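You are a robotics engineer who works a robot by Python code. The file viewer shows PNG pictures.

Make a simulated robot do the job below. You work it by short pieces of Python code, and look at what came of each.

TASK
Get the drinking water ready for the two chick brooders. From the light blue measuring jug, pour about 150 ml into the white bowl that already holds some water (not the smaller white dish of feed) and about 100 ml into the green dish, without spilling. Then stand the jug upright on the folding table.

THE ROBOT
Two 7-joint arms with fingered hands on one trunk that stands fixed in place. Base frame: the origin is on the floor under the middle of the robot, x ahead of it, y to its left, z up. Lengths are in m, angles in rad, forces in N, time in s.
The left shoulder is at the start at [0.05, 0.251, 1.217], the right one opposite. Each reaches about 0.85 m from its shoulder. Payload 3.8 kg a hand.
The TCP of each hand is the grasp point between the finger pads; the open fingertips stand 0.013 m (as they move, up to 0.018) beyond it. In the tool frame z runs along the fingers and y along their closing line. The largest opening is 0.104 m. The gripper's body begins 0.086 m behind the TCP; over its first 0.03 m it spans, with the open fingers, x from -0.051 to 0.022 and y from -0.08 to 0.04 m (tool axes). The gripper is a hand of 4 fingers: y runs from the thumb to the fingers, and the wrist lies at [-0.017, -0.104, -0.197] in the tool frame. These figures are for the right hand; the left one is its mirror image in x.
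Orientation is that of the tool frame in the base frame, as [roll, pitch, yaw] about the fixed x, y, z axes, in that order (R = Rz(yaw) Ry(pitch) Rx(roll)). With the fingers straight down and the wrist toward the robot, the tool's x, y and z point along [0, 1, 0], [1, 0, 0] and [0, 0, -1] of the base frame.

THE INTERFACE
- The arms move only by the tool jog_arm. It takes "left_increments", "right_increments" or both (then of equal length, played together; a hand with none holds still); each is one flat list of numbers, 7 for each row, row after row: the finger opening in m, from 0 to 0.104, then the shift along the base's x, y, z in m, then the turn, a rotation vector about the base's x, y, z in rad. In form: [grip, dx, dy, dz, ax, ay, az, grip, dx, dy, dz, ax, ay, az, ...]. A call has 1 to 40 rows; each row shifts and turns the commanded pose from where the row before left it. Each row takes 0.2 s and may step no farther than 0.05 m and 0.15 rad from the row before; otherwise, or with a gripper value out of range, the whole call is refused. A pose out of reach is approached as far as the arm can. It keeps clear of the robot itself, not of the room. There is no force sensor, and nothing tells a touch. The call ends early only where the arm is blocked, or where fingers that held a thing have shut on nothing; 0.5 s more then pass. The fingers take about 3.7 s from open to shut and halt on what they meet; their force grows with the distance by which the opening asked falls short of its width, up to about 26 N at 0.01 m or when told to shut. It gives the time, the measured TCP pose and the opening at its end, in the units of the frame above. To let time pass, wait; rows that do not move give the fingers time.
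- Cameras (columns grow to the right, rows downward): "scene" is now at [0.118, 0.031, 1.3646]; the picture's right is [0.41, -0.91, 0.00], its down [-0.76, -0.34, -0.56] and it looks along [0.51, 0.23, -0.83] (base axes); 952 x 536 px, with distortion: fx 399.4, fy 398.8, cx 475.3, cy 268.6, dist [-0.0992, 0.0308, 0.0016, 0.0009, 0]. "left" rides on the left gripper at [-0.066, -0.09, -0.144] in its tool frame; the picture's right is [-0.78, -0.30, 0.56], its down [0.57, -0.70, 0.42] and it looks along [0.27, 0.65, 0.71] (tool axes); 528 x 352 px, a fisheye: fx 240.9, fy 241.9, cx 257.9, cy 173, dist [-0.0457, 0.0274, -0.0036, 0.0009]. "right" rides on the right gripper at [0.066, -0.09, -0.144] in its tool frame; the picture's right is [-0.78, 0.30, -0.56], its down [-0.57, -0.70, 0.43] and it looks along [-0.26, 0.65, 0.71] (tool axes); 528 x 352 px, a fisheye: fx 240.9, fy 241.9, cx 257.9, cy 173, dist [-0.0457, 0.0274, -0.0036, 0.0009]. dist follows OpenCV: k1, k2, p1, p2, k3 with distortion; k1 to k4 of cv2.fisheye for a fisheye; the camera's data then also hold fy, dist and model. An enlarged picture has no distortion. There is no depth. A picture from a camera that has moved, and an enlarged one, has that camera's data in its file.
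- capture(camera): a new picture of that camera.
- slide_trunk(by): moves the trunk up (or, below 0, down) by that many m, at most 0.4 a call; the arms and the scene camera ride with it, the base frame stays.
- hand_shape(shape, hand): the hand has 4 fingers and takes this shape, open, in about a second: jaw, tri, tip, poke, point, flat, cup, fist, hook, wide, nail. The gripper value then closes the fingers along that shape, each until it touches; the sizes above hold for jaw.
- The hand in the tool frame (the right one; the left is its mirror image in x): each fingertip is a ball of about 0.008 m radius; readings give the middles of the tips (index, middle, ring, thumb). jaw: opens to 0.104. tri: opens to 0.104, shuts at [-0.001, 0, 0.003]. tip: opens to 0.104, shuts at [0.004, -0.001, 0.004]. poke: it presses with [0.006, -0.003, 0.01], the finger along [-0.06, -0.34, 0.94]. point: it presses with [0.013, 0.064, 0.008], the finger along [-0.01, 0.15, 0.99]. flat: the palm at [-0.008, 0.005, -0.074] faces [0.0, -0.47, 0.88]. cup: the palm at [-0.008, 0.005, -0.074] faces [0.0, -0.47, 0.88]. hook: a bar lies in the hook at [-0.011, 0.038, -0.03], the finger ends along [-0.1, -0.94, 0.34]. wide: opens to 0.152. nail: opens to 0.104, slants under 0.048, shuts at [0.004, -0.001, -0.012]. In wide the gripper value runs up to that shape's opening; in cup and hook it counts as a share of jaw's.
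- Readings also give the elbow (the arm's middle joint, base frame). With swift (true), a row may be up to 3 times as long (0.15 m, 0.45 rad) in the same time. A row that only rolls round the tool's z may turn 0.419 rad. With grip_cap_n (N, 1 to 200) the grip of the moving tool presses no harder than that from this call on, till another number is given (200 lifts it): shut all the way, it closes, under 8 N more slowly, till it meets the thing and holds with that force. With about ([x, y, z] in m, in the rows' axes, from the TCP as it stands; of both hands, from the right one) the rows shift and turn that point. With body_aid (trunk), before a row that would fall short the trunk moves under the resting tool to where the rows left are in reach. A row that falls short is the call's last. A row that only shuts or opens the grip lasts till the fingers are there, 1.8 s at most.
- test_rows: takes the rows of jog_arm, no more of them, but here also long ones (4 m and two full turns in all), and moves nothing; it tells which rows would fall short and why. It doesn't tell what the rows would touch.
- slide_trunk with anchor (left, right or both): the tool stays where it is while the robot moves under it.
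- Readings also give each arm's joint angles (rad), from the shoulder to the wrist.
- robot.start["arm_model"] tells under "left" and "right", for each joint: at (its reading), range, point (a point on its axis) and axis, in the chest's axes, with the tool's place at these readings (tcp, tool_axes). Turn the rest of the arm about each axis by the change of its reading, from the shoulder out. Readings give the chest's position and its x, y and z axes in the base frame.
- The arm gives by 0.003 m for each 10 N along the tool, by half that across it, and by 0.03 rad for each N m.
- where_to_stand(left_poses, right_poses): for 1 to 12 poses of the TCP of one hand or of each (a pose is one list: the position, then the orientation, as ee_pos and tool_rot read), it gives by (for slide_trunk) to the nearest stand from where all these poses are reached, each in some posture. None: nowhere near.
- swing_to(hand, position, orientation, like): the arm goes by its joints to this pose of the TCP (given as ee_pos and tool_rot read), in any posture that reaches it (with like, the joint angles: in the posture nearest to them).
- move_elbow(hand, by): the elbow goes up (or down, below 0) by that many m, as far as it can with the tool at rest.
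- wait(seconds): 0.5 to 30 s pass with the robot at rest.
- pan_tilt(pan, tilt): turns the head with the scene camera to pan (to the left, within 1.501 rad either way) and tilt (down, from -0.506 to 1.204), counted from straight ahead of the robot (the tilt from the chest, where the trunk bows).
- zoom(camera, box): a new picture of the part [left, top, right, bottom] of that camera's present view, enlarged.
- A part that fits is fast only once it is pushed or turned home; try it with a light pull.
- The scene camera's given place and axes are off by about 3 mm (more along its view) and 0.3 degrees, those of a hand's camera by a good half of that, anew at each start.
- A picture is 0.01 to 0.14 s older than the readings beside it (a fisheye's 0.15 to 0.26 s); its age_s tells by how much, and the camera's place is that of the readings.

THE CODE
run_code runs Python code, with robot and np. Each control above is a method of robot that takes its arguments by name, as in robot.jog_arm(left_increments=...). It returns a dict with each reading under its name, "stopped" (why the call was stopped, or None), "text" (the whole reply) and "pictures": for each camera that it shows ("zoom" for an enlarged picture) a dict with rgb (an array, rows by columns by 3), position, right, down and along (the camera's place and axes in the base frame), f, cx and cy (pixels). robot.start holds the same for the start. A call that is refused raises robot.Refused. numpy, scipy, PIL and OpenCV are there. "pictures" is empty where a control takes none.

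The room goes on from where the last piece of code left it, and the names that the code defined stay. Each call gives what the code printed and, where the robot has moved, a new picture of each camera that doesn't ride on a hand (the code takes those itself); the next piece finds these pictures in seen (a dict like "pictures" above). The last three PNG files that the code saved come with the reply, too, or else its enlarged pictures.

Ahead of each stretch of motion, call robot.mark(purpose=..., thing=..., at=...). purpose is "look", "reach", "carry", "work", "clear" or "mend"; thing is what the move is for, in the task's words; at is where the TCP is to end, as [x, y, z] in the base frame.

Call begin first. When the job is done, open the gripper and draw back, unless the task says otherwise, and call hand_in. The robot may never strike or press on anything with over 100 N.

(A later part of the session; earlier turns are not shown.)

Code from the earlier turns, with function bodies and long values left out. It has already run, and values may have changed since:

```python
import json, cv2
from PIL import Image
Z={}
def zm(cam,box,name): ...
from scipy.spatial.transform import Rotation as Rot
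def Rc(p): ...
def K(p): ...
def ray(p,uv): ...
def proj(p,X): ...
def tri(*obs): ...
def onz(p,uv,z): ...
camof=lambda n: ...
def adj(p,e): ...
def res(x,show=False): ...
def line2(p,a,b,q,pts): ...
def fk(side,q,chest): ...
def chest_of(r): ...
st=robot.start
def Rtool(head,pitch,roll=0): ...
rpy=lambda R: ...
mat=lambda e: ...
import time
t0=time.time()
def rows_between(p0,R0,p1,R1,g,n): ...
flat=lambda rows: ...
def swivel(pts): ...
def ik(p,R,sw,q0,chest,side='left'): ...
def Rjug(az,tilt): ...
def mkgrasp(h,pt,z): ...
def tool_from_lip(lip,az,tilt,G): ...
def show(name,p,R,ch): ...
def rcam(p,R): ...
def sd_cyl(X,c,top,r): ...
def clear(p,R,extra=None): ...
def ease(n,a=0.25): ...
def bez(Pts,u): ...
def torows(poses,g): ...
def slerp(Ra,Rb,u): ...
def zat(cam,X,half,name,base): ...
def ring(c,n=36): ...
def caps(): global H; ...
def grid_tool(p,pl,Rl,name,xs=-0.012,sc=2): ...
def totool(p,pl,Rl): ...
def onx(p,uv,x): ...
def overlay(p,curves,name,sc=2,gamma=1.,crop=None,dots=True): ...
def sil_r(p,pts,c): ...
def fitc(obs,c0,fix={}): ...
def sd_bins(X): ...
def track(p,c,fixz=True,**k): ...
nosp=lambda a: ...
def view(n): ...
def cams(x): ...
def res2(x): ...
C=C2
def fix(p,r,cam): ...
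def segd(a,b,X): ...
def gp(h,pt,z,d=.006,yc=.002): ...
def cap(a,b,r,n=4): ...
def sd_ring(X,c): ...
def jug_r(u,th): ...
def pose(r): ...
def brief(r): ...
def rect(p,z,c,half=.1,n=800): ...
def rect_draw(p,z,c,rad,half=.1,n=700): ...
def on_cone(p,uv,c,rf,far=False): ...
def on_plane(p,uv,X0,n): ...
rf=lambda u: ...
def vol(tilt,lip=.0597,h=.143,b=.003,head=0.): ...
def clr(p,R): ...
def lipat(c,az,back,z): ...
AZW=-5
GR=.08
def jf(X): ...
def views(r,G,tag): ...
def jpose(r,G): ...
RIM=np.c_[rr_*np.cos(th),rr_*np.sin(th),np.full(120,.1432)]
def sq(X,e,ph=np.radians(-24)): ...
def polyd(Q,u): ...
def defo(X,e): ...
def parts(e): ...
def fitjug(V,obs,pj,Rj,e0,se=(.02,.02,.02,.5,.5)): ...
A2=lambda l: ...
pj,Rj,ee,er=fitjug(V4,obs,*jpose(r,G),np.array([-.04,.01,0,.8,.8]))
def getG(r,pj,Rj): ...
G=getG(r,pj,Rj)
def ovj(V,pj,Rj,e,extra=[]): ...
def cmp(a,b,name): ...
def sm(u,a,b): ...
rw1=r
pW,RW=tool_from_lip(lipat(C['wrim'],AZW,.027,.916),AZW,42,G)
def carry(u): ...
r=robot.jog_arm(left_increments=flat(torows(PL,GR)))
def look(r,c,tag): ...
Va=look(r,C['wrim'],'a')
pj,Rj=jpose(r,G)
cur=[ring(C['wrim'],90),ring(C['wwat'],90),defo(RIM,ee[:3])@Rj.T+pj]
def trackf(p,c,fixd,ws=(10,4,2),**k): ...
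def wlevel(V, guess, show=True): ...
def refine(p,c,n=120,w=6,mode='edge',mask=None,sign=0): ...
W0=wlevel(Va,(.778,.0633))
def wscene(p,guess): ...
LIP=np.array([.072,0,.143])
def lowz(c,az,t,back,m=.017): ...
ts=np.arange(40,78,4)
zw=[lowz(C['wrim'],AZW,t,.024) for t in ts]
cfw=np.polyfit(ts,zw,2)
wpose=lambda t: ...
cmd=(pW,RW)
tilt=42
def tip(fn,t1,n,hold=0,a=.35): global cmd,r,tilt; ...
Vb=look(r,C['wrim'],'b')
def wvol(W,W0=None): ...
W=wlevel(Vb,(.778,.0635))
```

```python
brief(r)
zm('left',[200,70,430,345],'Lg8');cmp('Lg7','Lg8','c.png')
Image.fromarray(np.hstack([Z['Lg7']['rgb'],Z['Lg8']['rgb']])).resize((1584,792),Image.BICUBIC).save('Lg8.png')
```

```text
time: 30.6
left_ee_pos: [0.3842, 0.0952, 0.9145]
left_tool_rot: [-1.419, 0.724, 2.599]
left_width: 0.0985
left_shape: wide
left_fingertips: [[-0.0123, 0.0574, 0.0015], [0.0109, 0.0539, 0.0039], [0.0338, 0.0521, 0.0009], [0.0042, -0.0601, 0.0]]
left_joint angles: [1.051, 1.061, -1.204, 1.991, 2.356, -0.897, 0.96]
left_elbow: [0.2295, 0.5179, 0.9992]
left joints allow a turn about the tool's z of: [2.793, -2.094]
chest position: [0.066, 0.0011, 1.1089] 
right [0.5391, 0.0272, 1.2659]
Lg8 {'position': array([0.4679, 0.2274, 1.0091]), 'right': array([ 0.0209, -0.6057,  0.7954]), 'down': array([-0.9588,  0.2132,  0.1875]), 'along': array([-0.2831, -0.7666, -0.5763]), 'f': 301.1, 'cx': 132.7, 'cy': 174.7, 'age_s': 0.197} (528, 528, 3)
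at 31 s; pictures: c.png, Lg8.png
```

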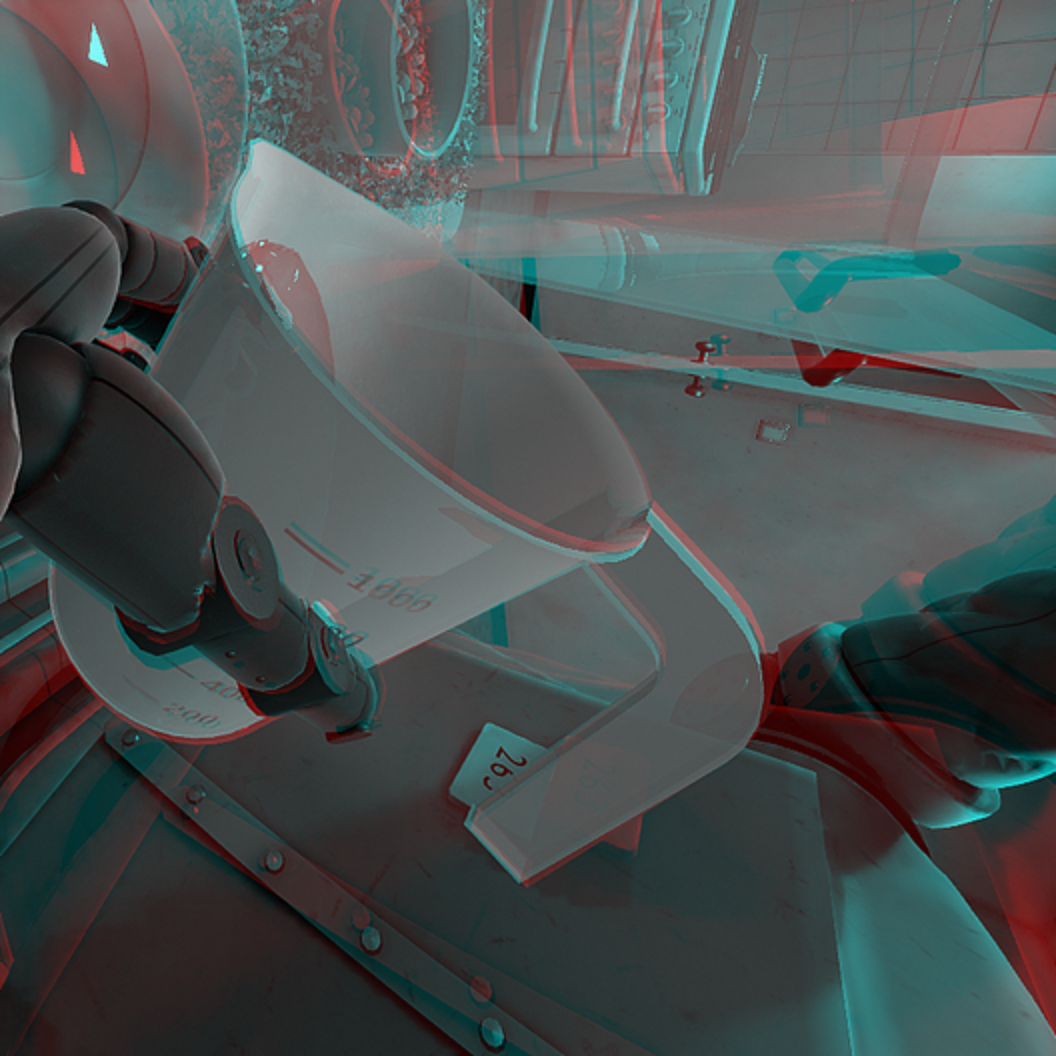

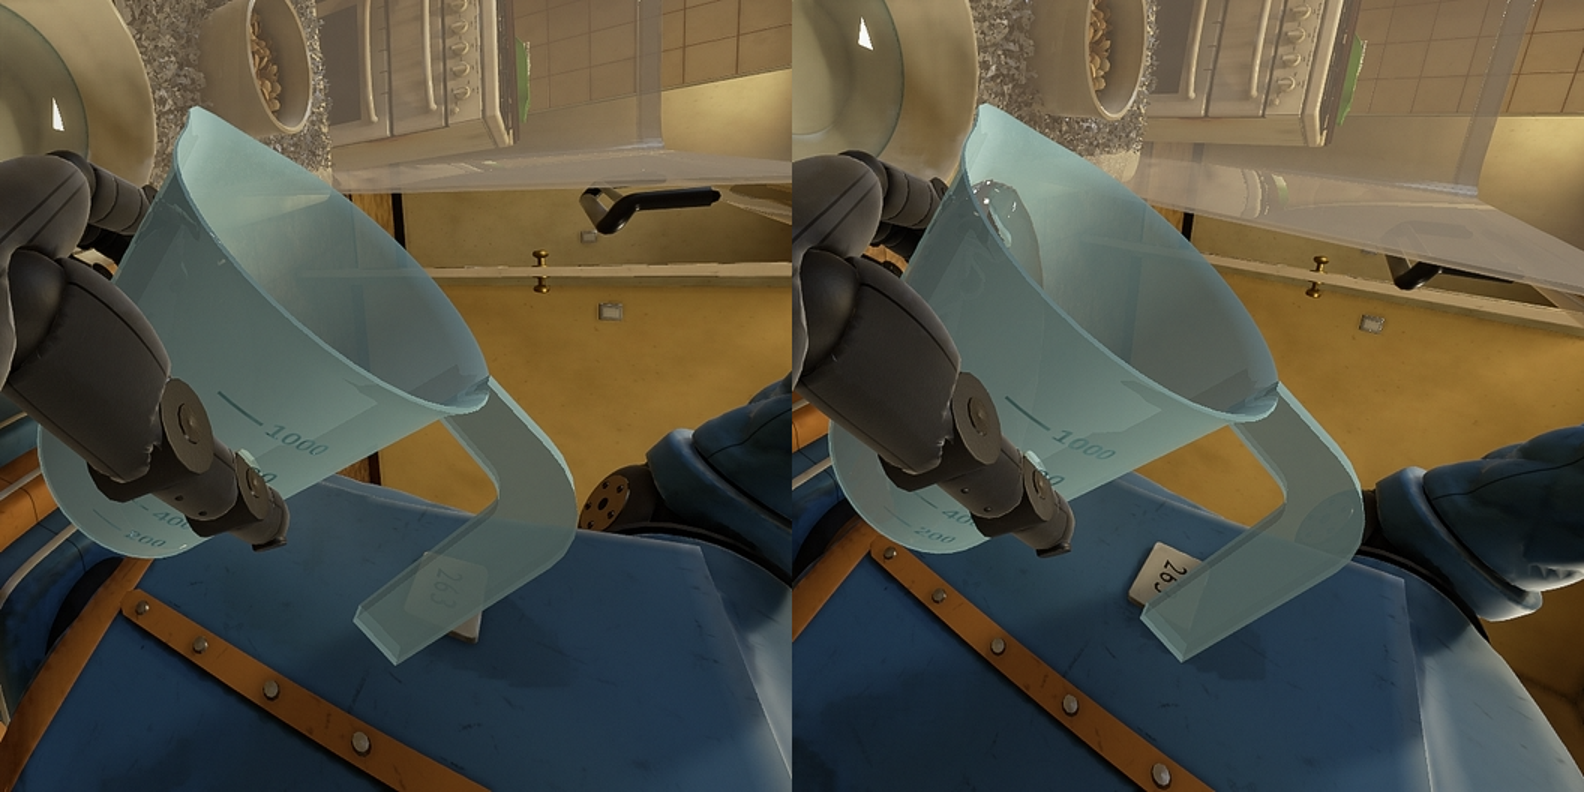

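```python
W0=((W0[0]+2*W[0])/3,W[1],W[2])
tip(wpose,60,8,hold=2,a=.5);print(r['left_fingertips'])
Vc=look(r,C['wrim'],'c')
W=wlevel(Vc,(.779,.064));print(wvol(W));overlay(Vc['J'],[],'J.png')
```

```text
8 rows; max step 0.0006 0.02
32.9 None lip [0.476  0.0796 0.8911] [-5.6667 60.131  -0.5048] 0.0985 [0.2312, 0.516, 1.0011]
[[-0.0123, 0.0574, 0.0015], [0.0109, 0.0539, 0.0039], [0.0338, 0.0521, 0.0009], [0.0042, -0.0601, 0.0]]
Lc [117, 0, 265, 154] 533.7
Rc [162, 210, 235, 282] 1434.4
RJc [147, 245, 221, 302] 1290.9
R [0.4988 0.0802 0.779  0.0651] 0.09 rimR [0.4988 0.0801 0.8206 0.0834] rimL [0.498  0.0797 0.8252 0.083 ] 0.07 L [0.498  0.0797 0.783  0.0647] 0.07 depth below rim 0.04218
23.981955438064222
at 35 s; pictures: scene, L.png, R.png, J.png
```

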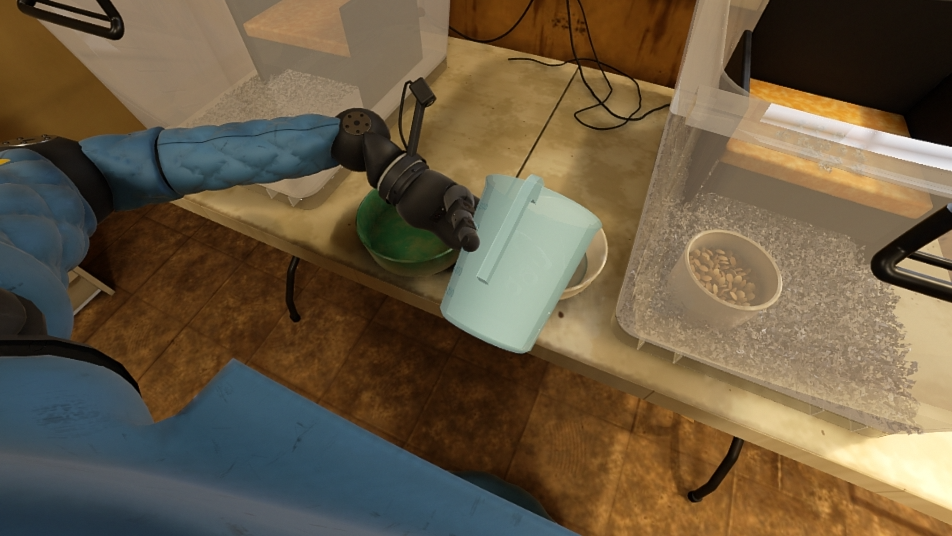

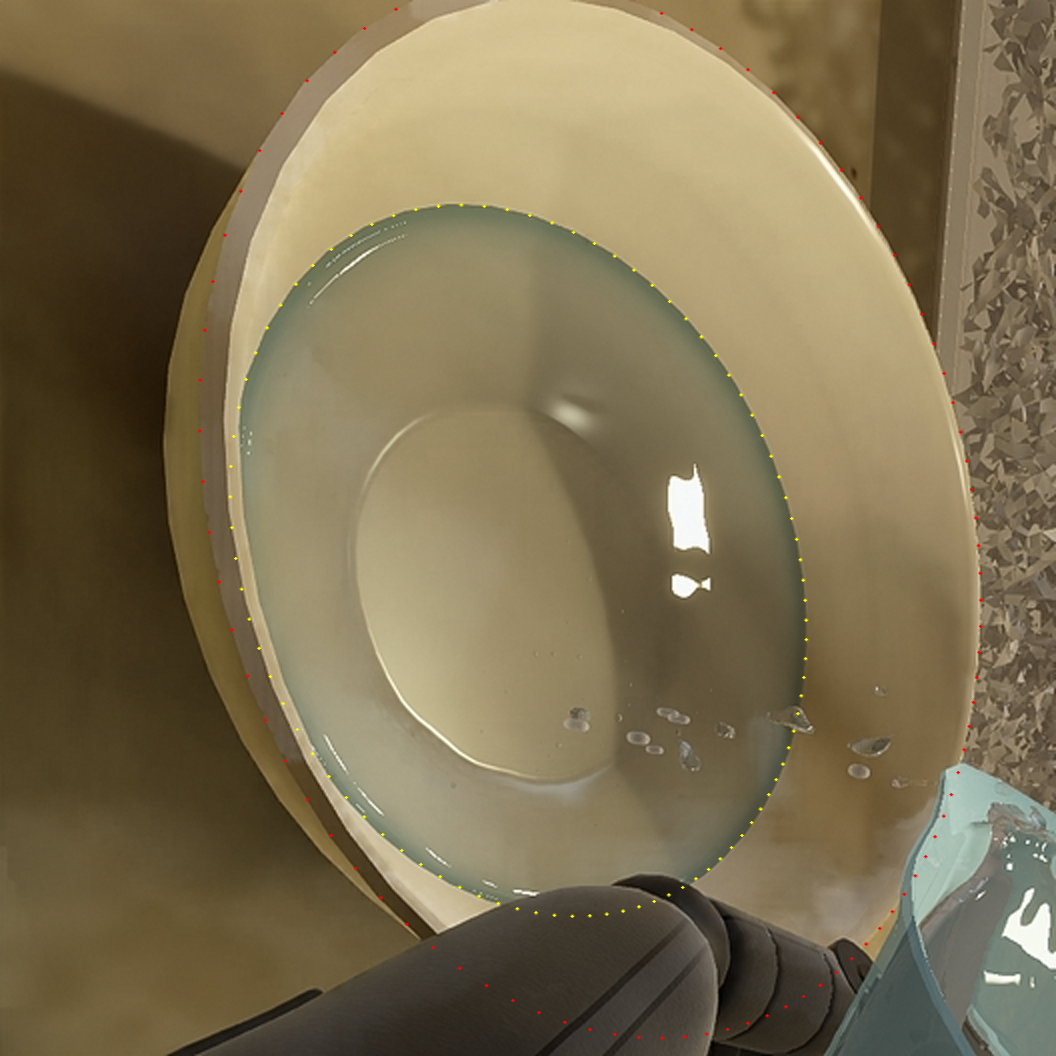

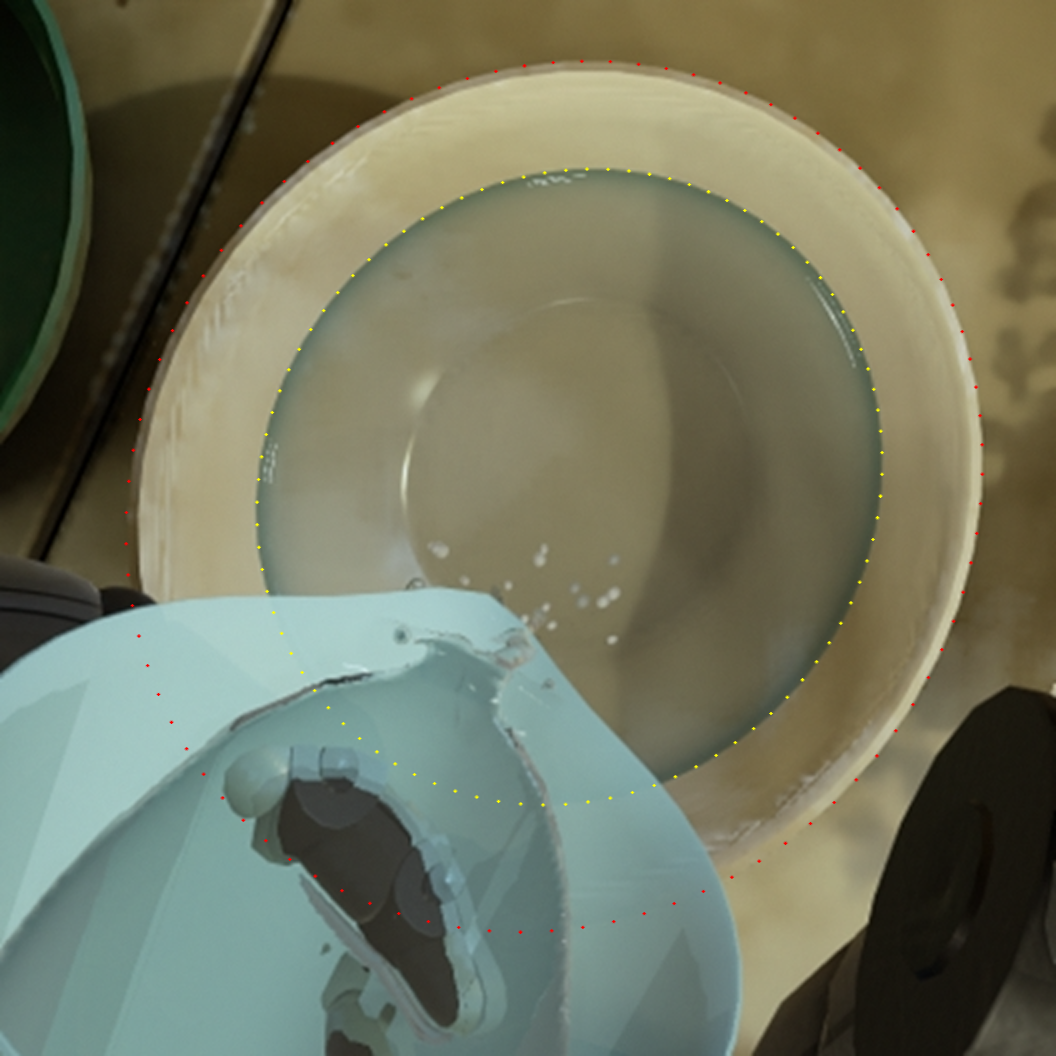

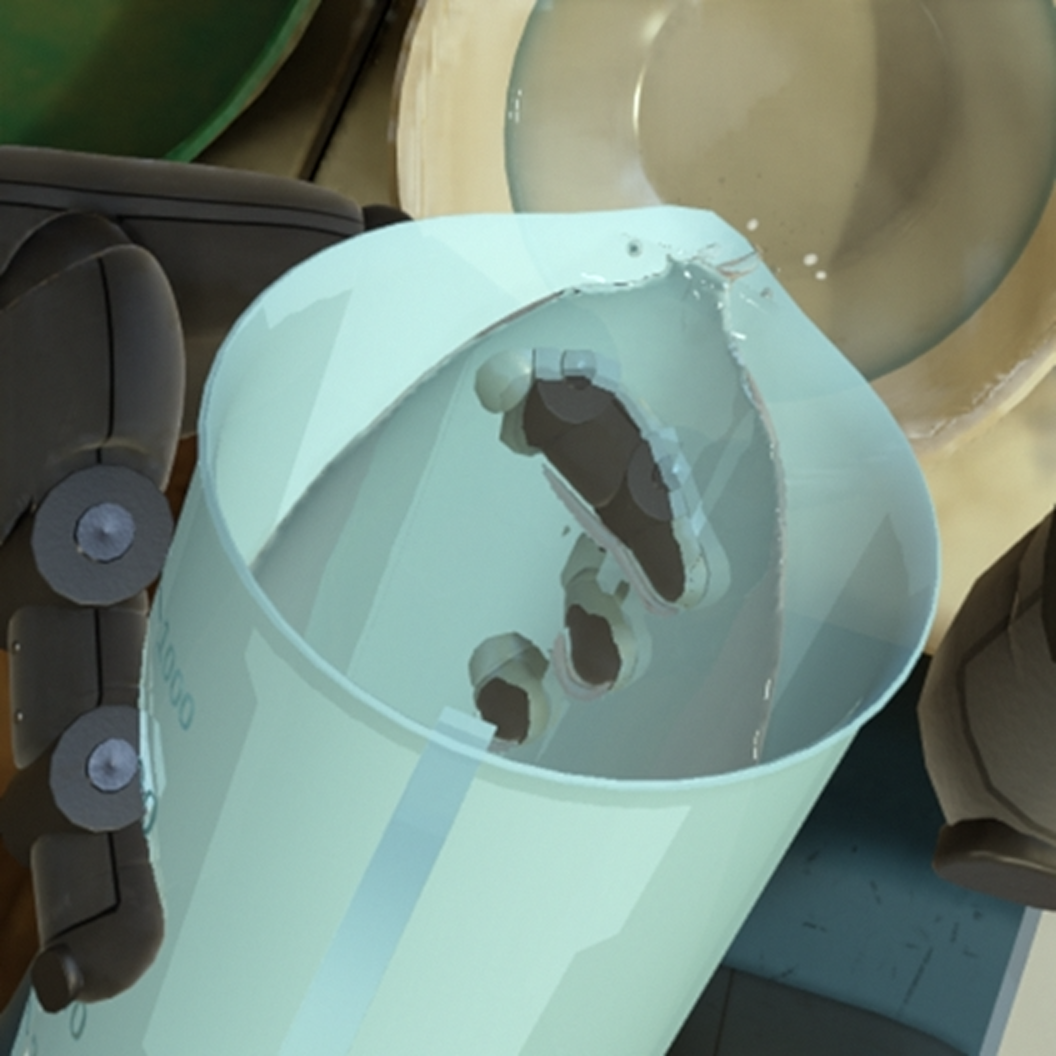

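```python
Vd=look(r,C['wrim'],'d')
W=wlevel(Vd,(.779,.065));print(wvol(W));overlay(Vd['J'],[],'J.png')
```

```text
Ld [117, 0, 264, 154] 533.7
Rd [162, 209, 235, 282] 1417.4
RJd [147, 245, 221, 302] 1290.9
R [0.4987 0.0799 0.779  0.0658] 0.09 rimR [0.4987 0.0798 0.8206 0.0835] rimL [0.4981 0.0796 0.8251 0.083 ] 0.08 L [0.4981 0.0796 0.7842 0.0654] 0.04 depth below rim 0.04094
40.51483624979557
at 39 s; pictures: L.png, R.png, J.png
```

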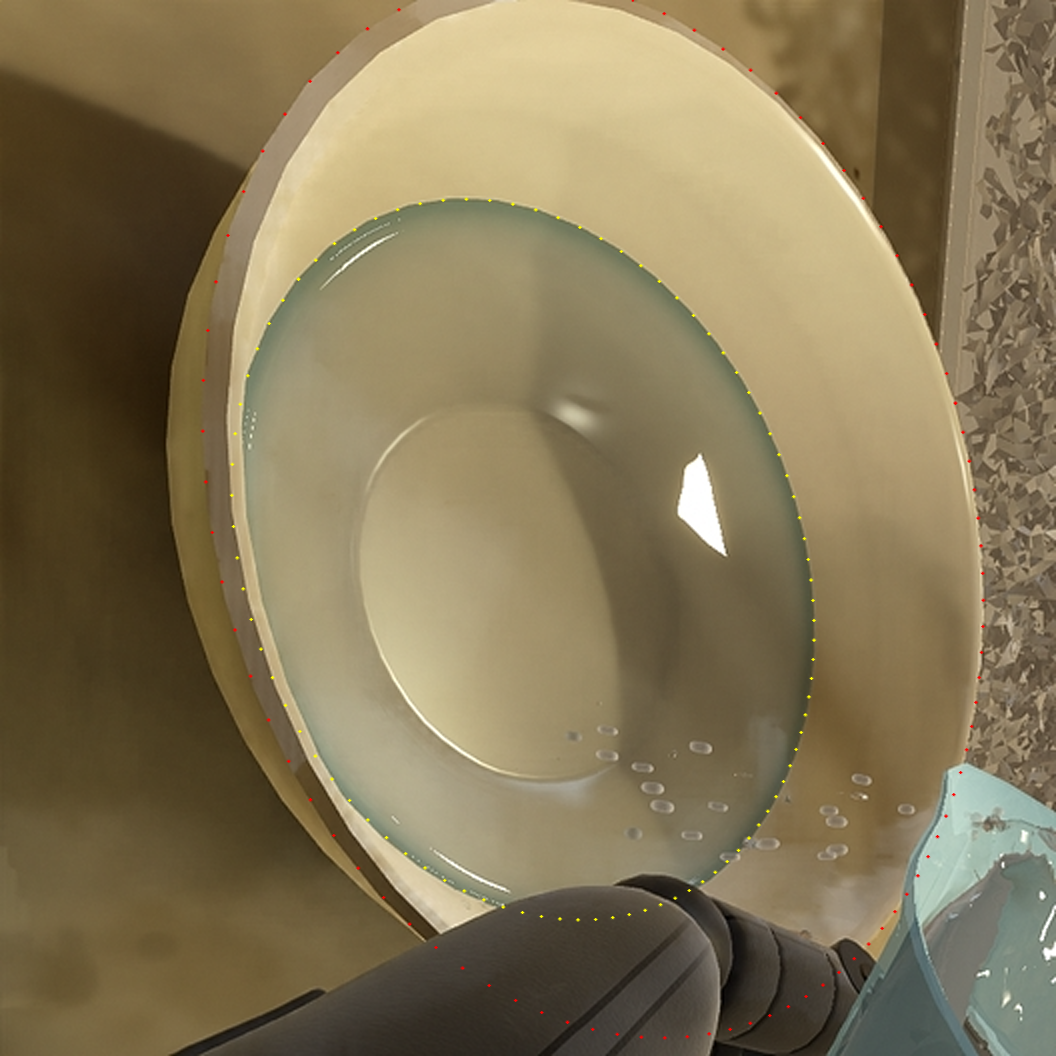

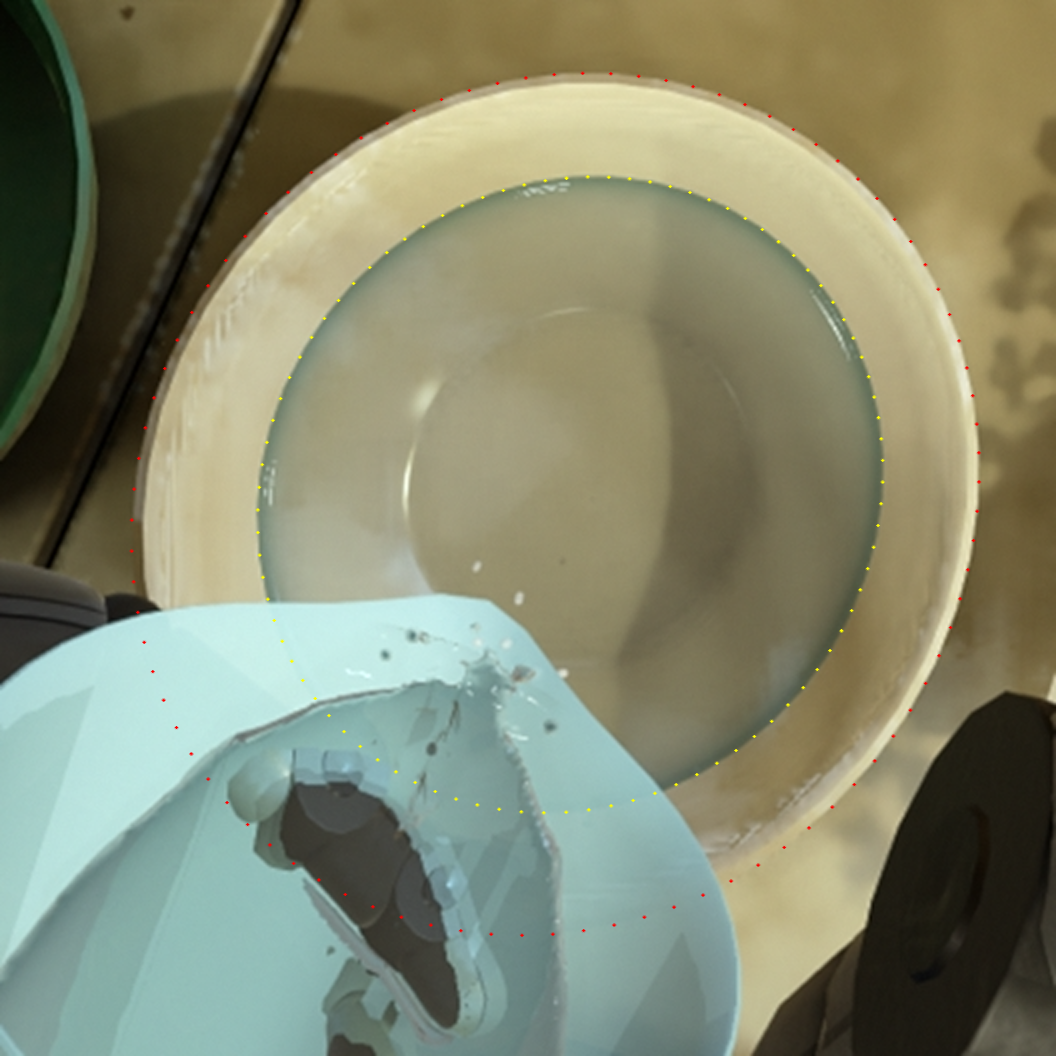

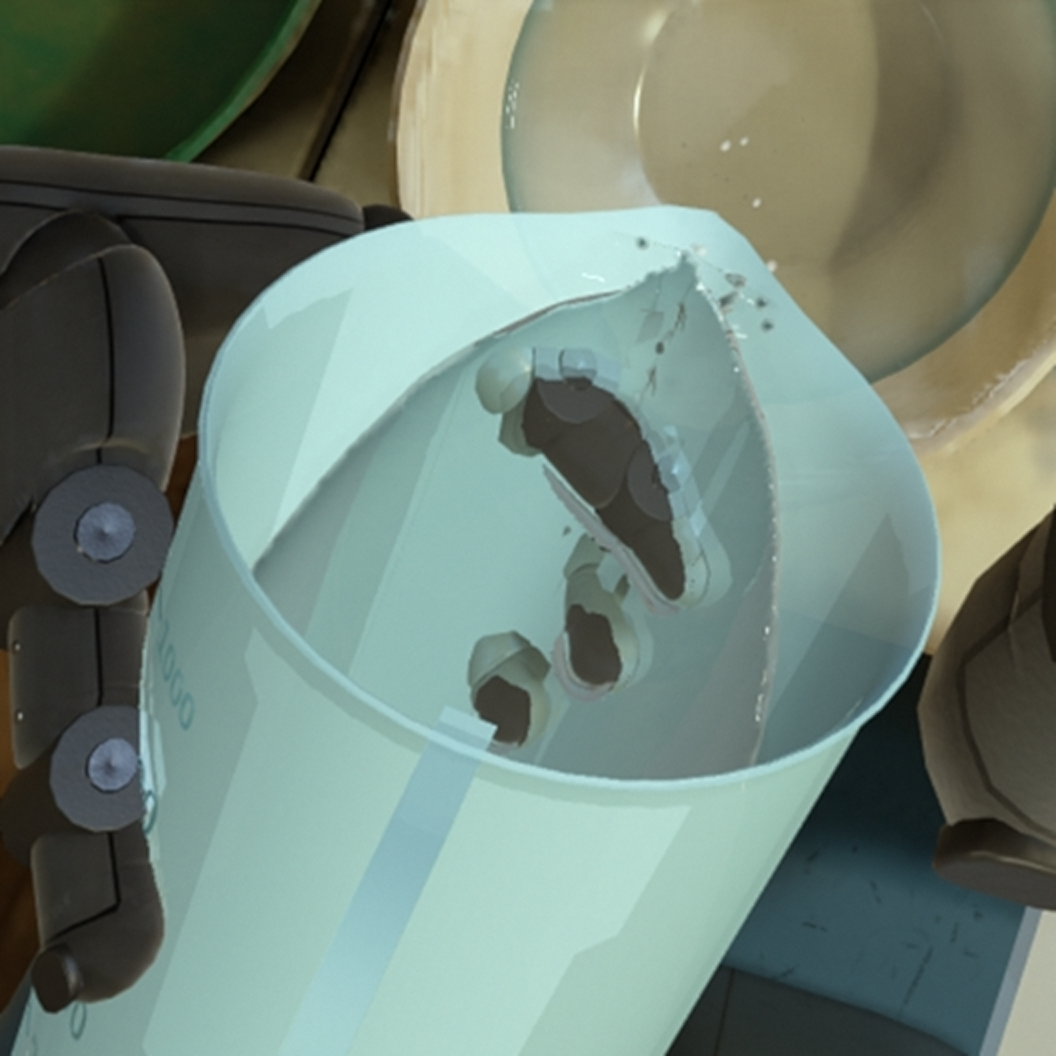

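```python
def wquick(v):
    zz=robot.zoom(camera='left',box=[117,0,266,154]);p=fix(zz['pictures']['zoom'],r,'left')
    rim,e2,u2=trackf(p,[.498,.0797,.825,.083],{3:.083},mode='rb',sign=1,mask=lambda a:a<75 or a>270,ws=(6,2));dz=rim[2]-C['wrim'][2]
    h=v/14e3
    cw,e3,u3=trackf(p,[*rim[:2],W0[0]+h+dz,W0[1]+.6*h],{0:rim[0],1:rim[1]},mode='red',sign=1,mask=lambda a:a<70 or a>275,ws=(12,3))
    W=(cw[2]-dz,cw[3]);v=wvol(W);print('t',zz.get('time'),round(time.time()-t0,2),rim,cw,round(e2,2),round(e3,2),'vol',round(v,1));LOG.append((p,rim,cw));return v,max(e2,e3)
LOG=[]
tip(wpose,65.2,9,hold=1,a=.3);t0=time.time()
v=120
for i in range(8):
    v,e=wquick(v)
    if v>=144 or e>.3:break
    if i>=4 and v<138:tip(wpose,tilt+min(1.,(146-v)/21),2)
    else:time.sleep(.3)
tip(wpose,57,5,a=.3)
Ve=look(r,C['wrim'],'e')
W=wlevel(Ve,(.787,.069));print(wvol(W));overlay(LOG[0][0],[ring(LOG[0][1],90),ring(LOG[0][2],90)],'J.png');print(r['left_fingertips'])
```

```text
9 rows; max step 0.0005 0.0128
43.6 None lip [0.4763 0.0799 0.8865] [-5.5862 65.0404 -0.5223] 0.0985 [0.2351, 0.5131, 0.9995]
t None 5.52 [0.4961 0.0807 0.8263 0.083 ] [0.4961 0.0807 0.7891 0.0666] 0.11 0.14 vol 92.2
t None 15.25 [0.4961 0.0809 0.8264 0.083 ] [0.4961 0.0809 0.7918 0.0676] 0.14 0.2 vol 127.4
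t None 25.4 [0.496  0.0814 0.8268 0.083 ] [0.496  0.0814 0.7923 0.0677] 0.13 0.19 vol 129.2
t None 35.33 [0.4962 0.0807 0.8262 0.083 ] [0.4962 0.0807 0.7919 0.0683] 0.11 0.1 vol 134.3
t None 45.09 [0.4962 0.0808 0.8263 0.083 ] [0.4962 0.0808 0.7925 0.0684] 0.11 0.08 vol 141.1
t None 58.71 [0.496  0.0814 0.8267 0.083 ] [0.496  0.0814 0.7933 0.0684] 0.14 0.12 vol 146.1
5 rows; max step 0.0013 0.0358
48.9 None lip [0.4759 0.08   0.8954] [-5.2732 57.2205 -0.1278] 0.0985 [0.2308, 0.5197, 1.0021]
Le [115, 0, 265, 158] 521.7
Re [162, 209, 235, 282] 1417.4
RJe [146, 245, 220, 305] 1273.7
R [0.4988 0.0797 0.787  0.0694] 0.02 rimR [0.4987 0.0798 0.8206 0.0835] rimL [0.4984 0.0799 0.825  0.083 ] 0.08 L [0.4984 0.0799 0.7907 0.0693] 0.04 depth below rim 0.03429
136.1918445545459
[[-0.0124, 0.0575, 0.0028], [0.0109, 0.0539, 0.0039], [0.0338, 0.0521, 0.0009], [0.0042, -0.0601, 0.0]]
at 49 s; pictures: scene, L.png, R.png, J.png
```

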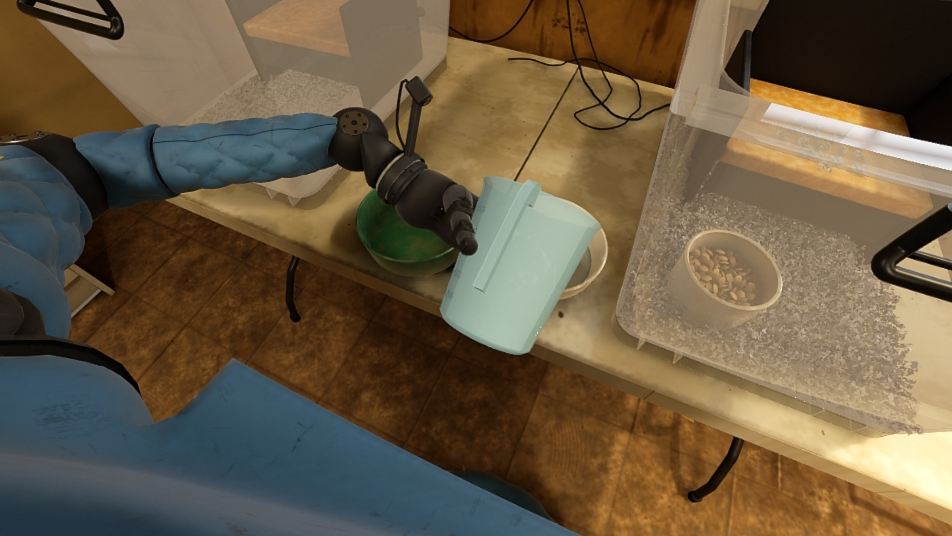

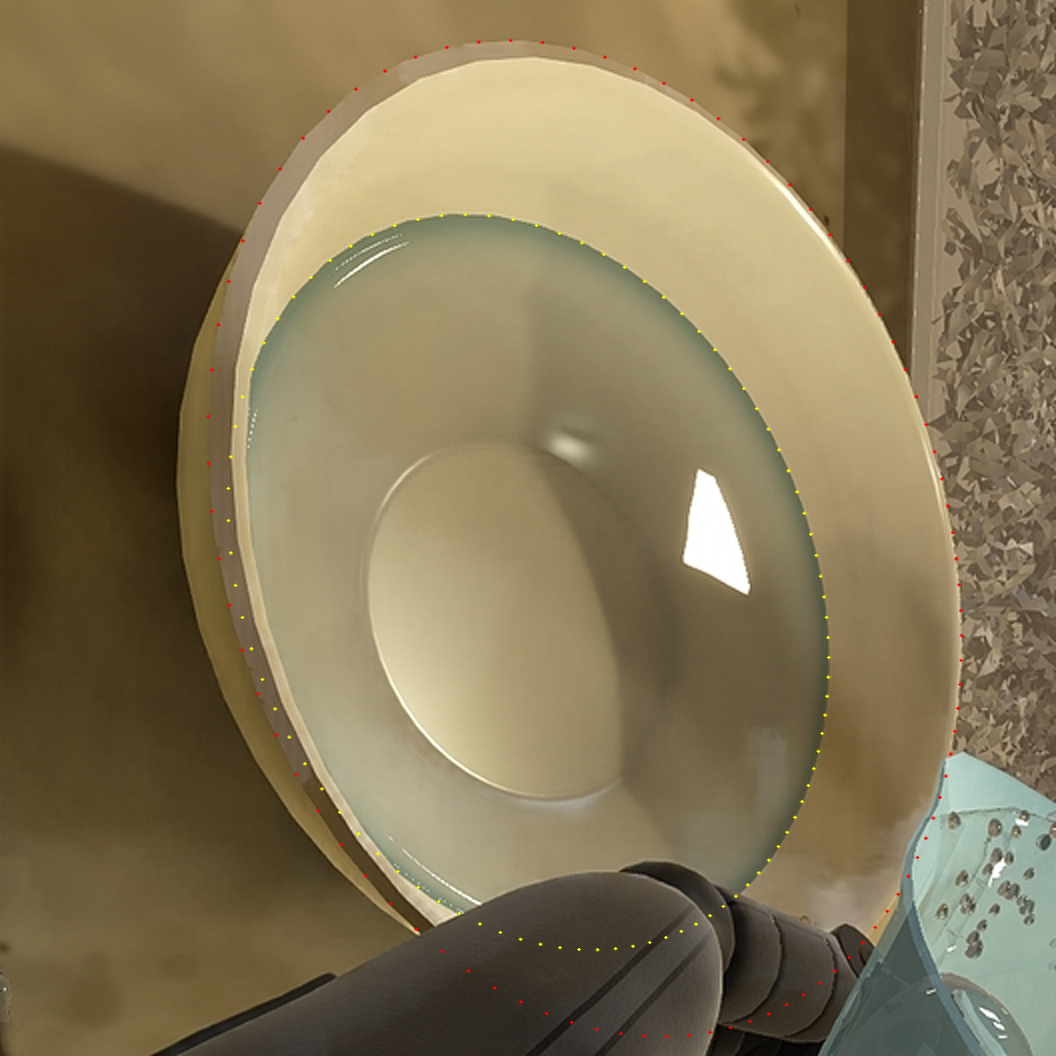

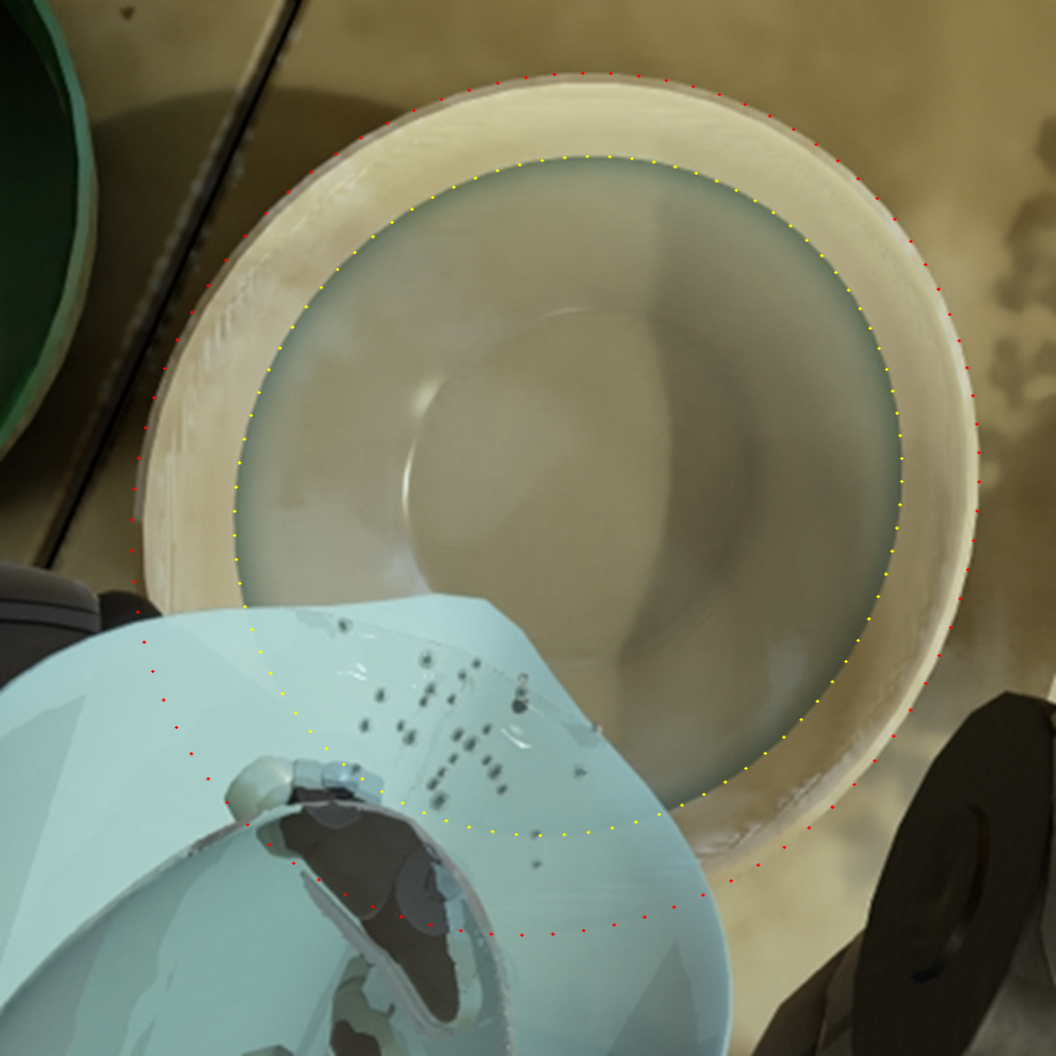

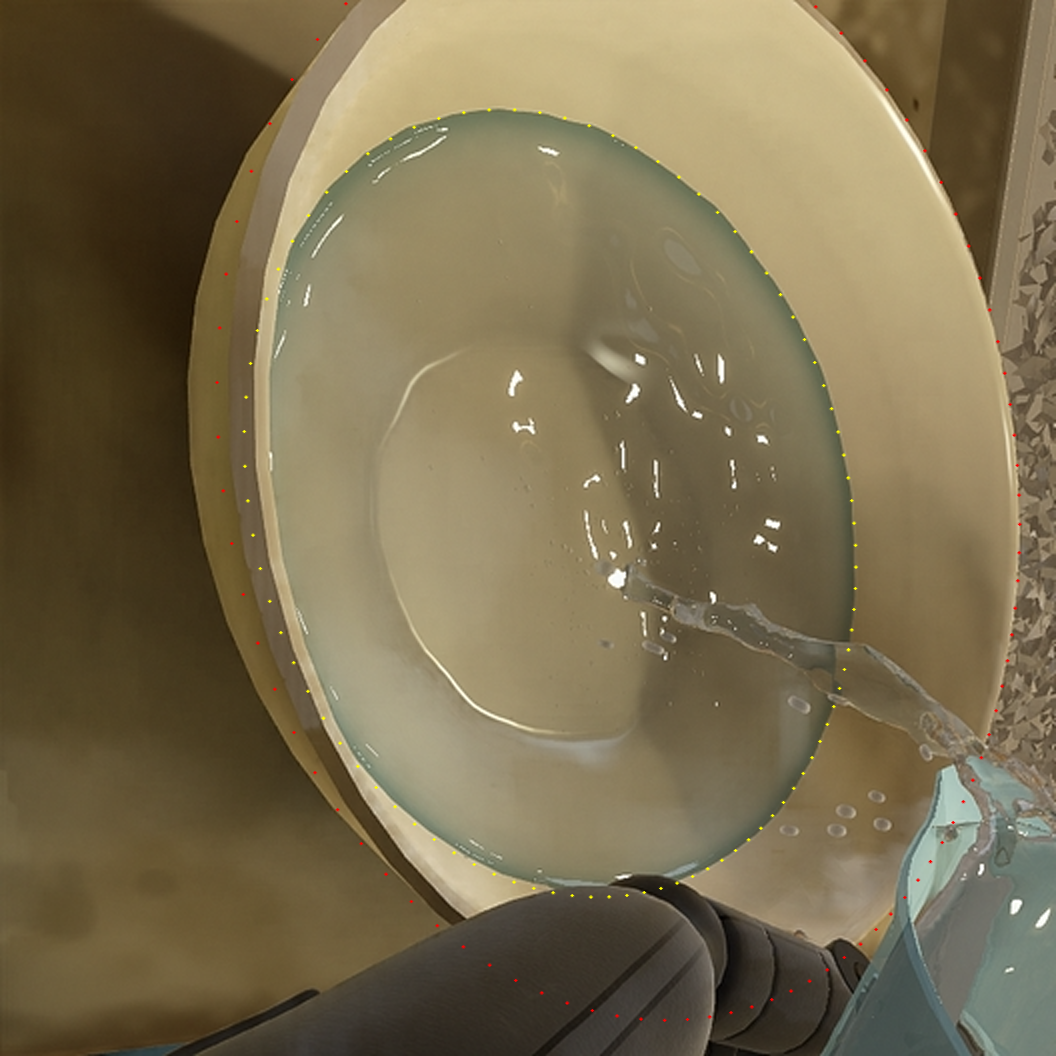

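```python
zm('left',[40,90,200,230],'Ls');zm('scene',[400,240,600,370],'Ss');zm('scene',[300,250,700,536],'Ss2');
Image.fromarray(Z['Ls']['rgb']).resize((1056,1056),Image.BICUBIC).save('Ls.png')
```

```text
Ls {'position': array([0.4749, 0.2274, 1.0063]), 'right': array([ 0.0636, -0.6083,  0.7911]), 'down': array([-0.9477,  0.2118,  0.2391]), 'along': array([-0.313 , -0.7649, -0.563 ]), 'f': 450.2, 'cx': 638.5, 'cy': 304.9, 'age_s': 0.218} (528, 528, 3)
Ss {'position': array([0.1595, 0.0305, 1.2528]), 'right': array([ 0.4102, -0.912 , -0.0007]), 'down': array([-0.7583, -0.3407, -0.5558]), 'along': array([ 0.5067,  0.2285, -0.8313]), 'f': 1624.9, 'cx': 373.4, 'cy': 117.8, 'age_s': 0.109} (537, 952, 3)
Ss2 {'position': array([0.1595, 0.0305, 1.2528]), 'right': array([ 0.4102, -0.912 , -0.0007]), 'down': array([-0.7583, -0.3407, -0.5558]), 'along': array([ 0.5067,  0.2285, -0.8313]), 'f': 706.3, 'cx': 429.0, 'cy': 34.2, 'age_s': 0.109} (537, 952, 3)
at 49 s; pictures: Ss.png, Ss2.png, Ls.png
```

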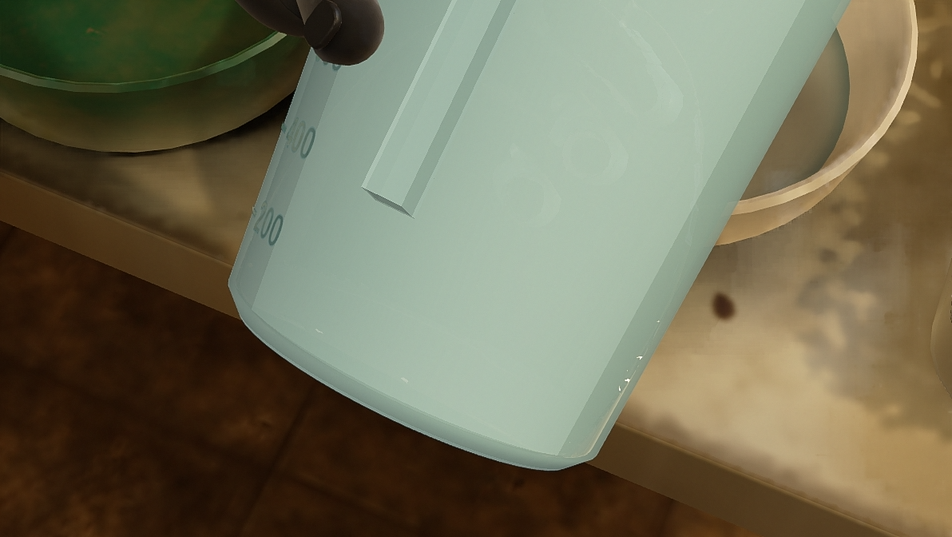

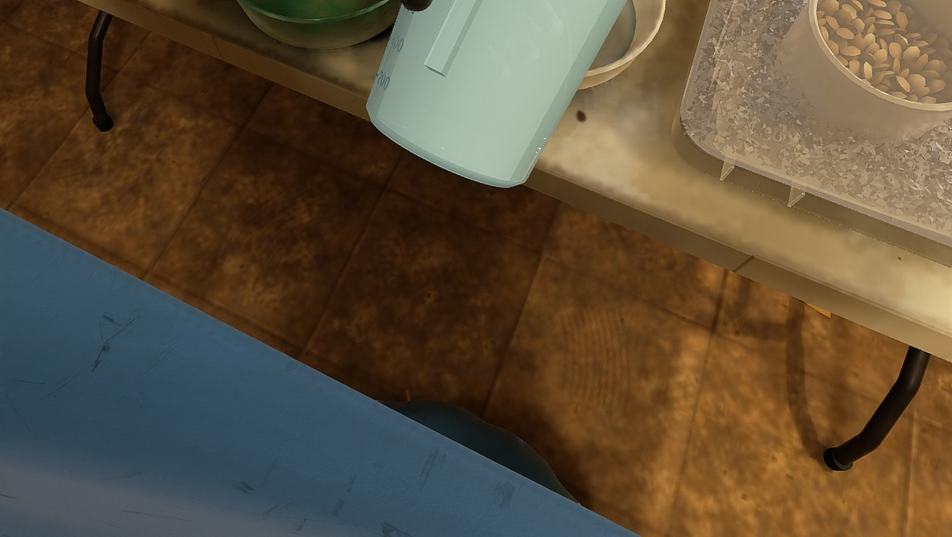

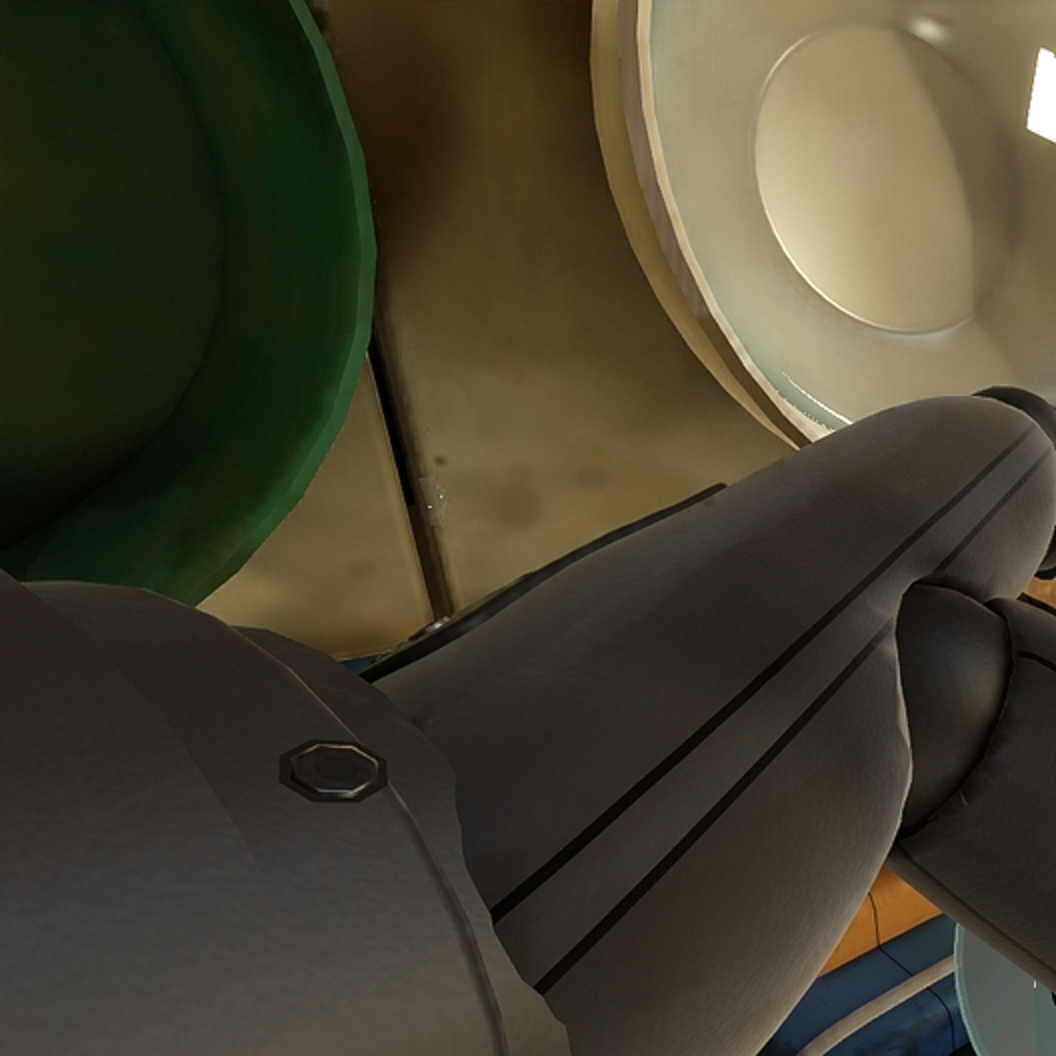

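```python
re_=r
def wline(pj,Rj,L,n=181,span=1.6):
    t=np.linspace(-span,span,n);k=Rj[2,0]*np.cos(t)+Rj[2,1]*np.sin(t)
    u=(L-pj[2]-.0485*k)/(Rj[2,2]+.078*k);rr=.0485+.078*u
    return (np.c_[rr*np.cos(t),rr*np.sin(t),u]@Rj.T+pj)
def jvol(pj,Rj,L):
    u=np.linspace(.003,.143,400);rr=.0485+.078*u;sn=np.hypot(Rj[2,0],Rj[2,1])
    s0=np.clip((pj[2]+u*Rj[2,2]-L)/sn/rr,-1,1);return np.mean(rr**2*(np.arccos(s0)-s0*np.sqrt(1-s0**2)))*.14*1e6
def posefrom(lip,e):
    Rj=Rot.from_euler('ZYX',e,degrees=True).as_matrix();return np.array(lip)-Rj@LIP,Rj
from scipy.optimize import brentq
for V,(pj,Rj),vs,nm in((Vb,posefrom([.4757,.079,.8991],[-5.14,54.15,-.04]),(400,430),'o1.png'),(Ve,jpose(r,G),(250,280),'o2.png')):
    overlay(V['J'],[defo(RIM,ee[:3]*.3)@Rj.T+pj]+[wline(pj,Rj,brentq(lambda L:jvol(pj,Rj,L)-v,.8,1.),n=61) for v in vs],nm)
```

```text
at 49 s; pictures: o1.png, o2.png
```

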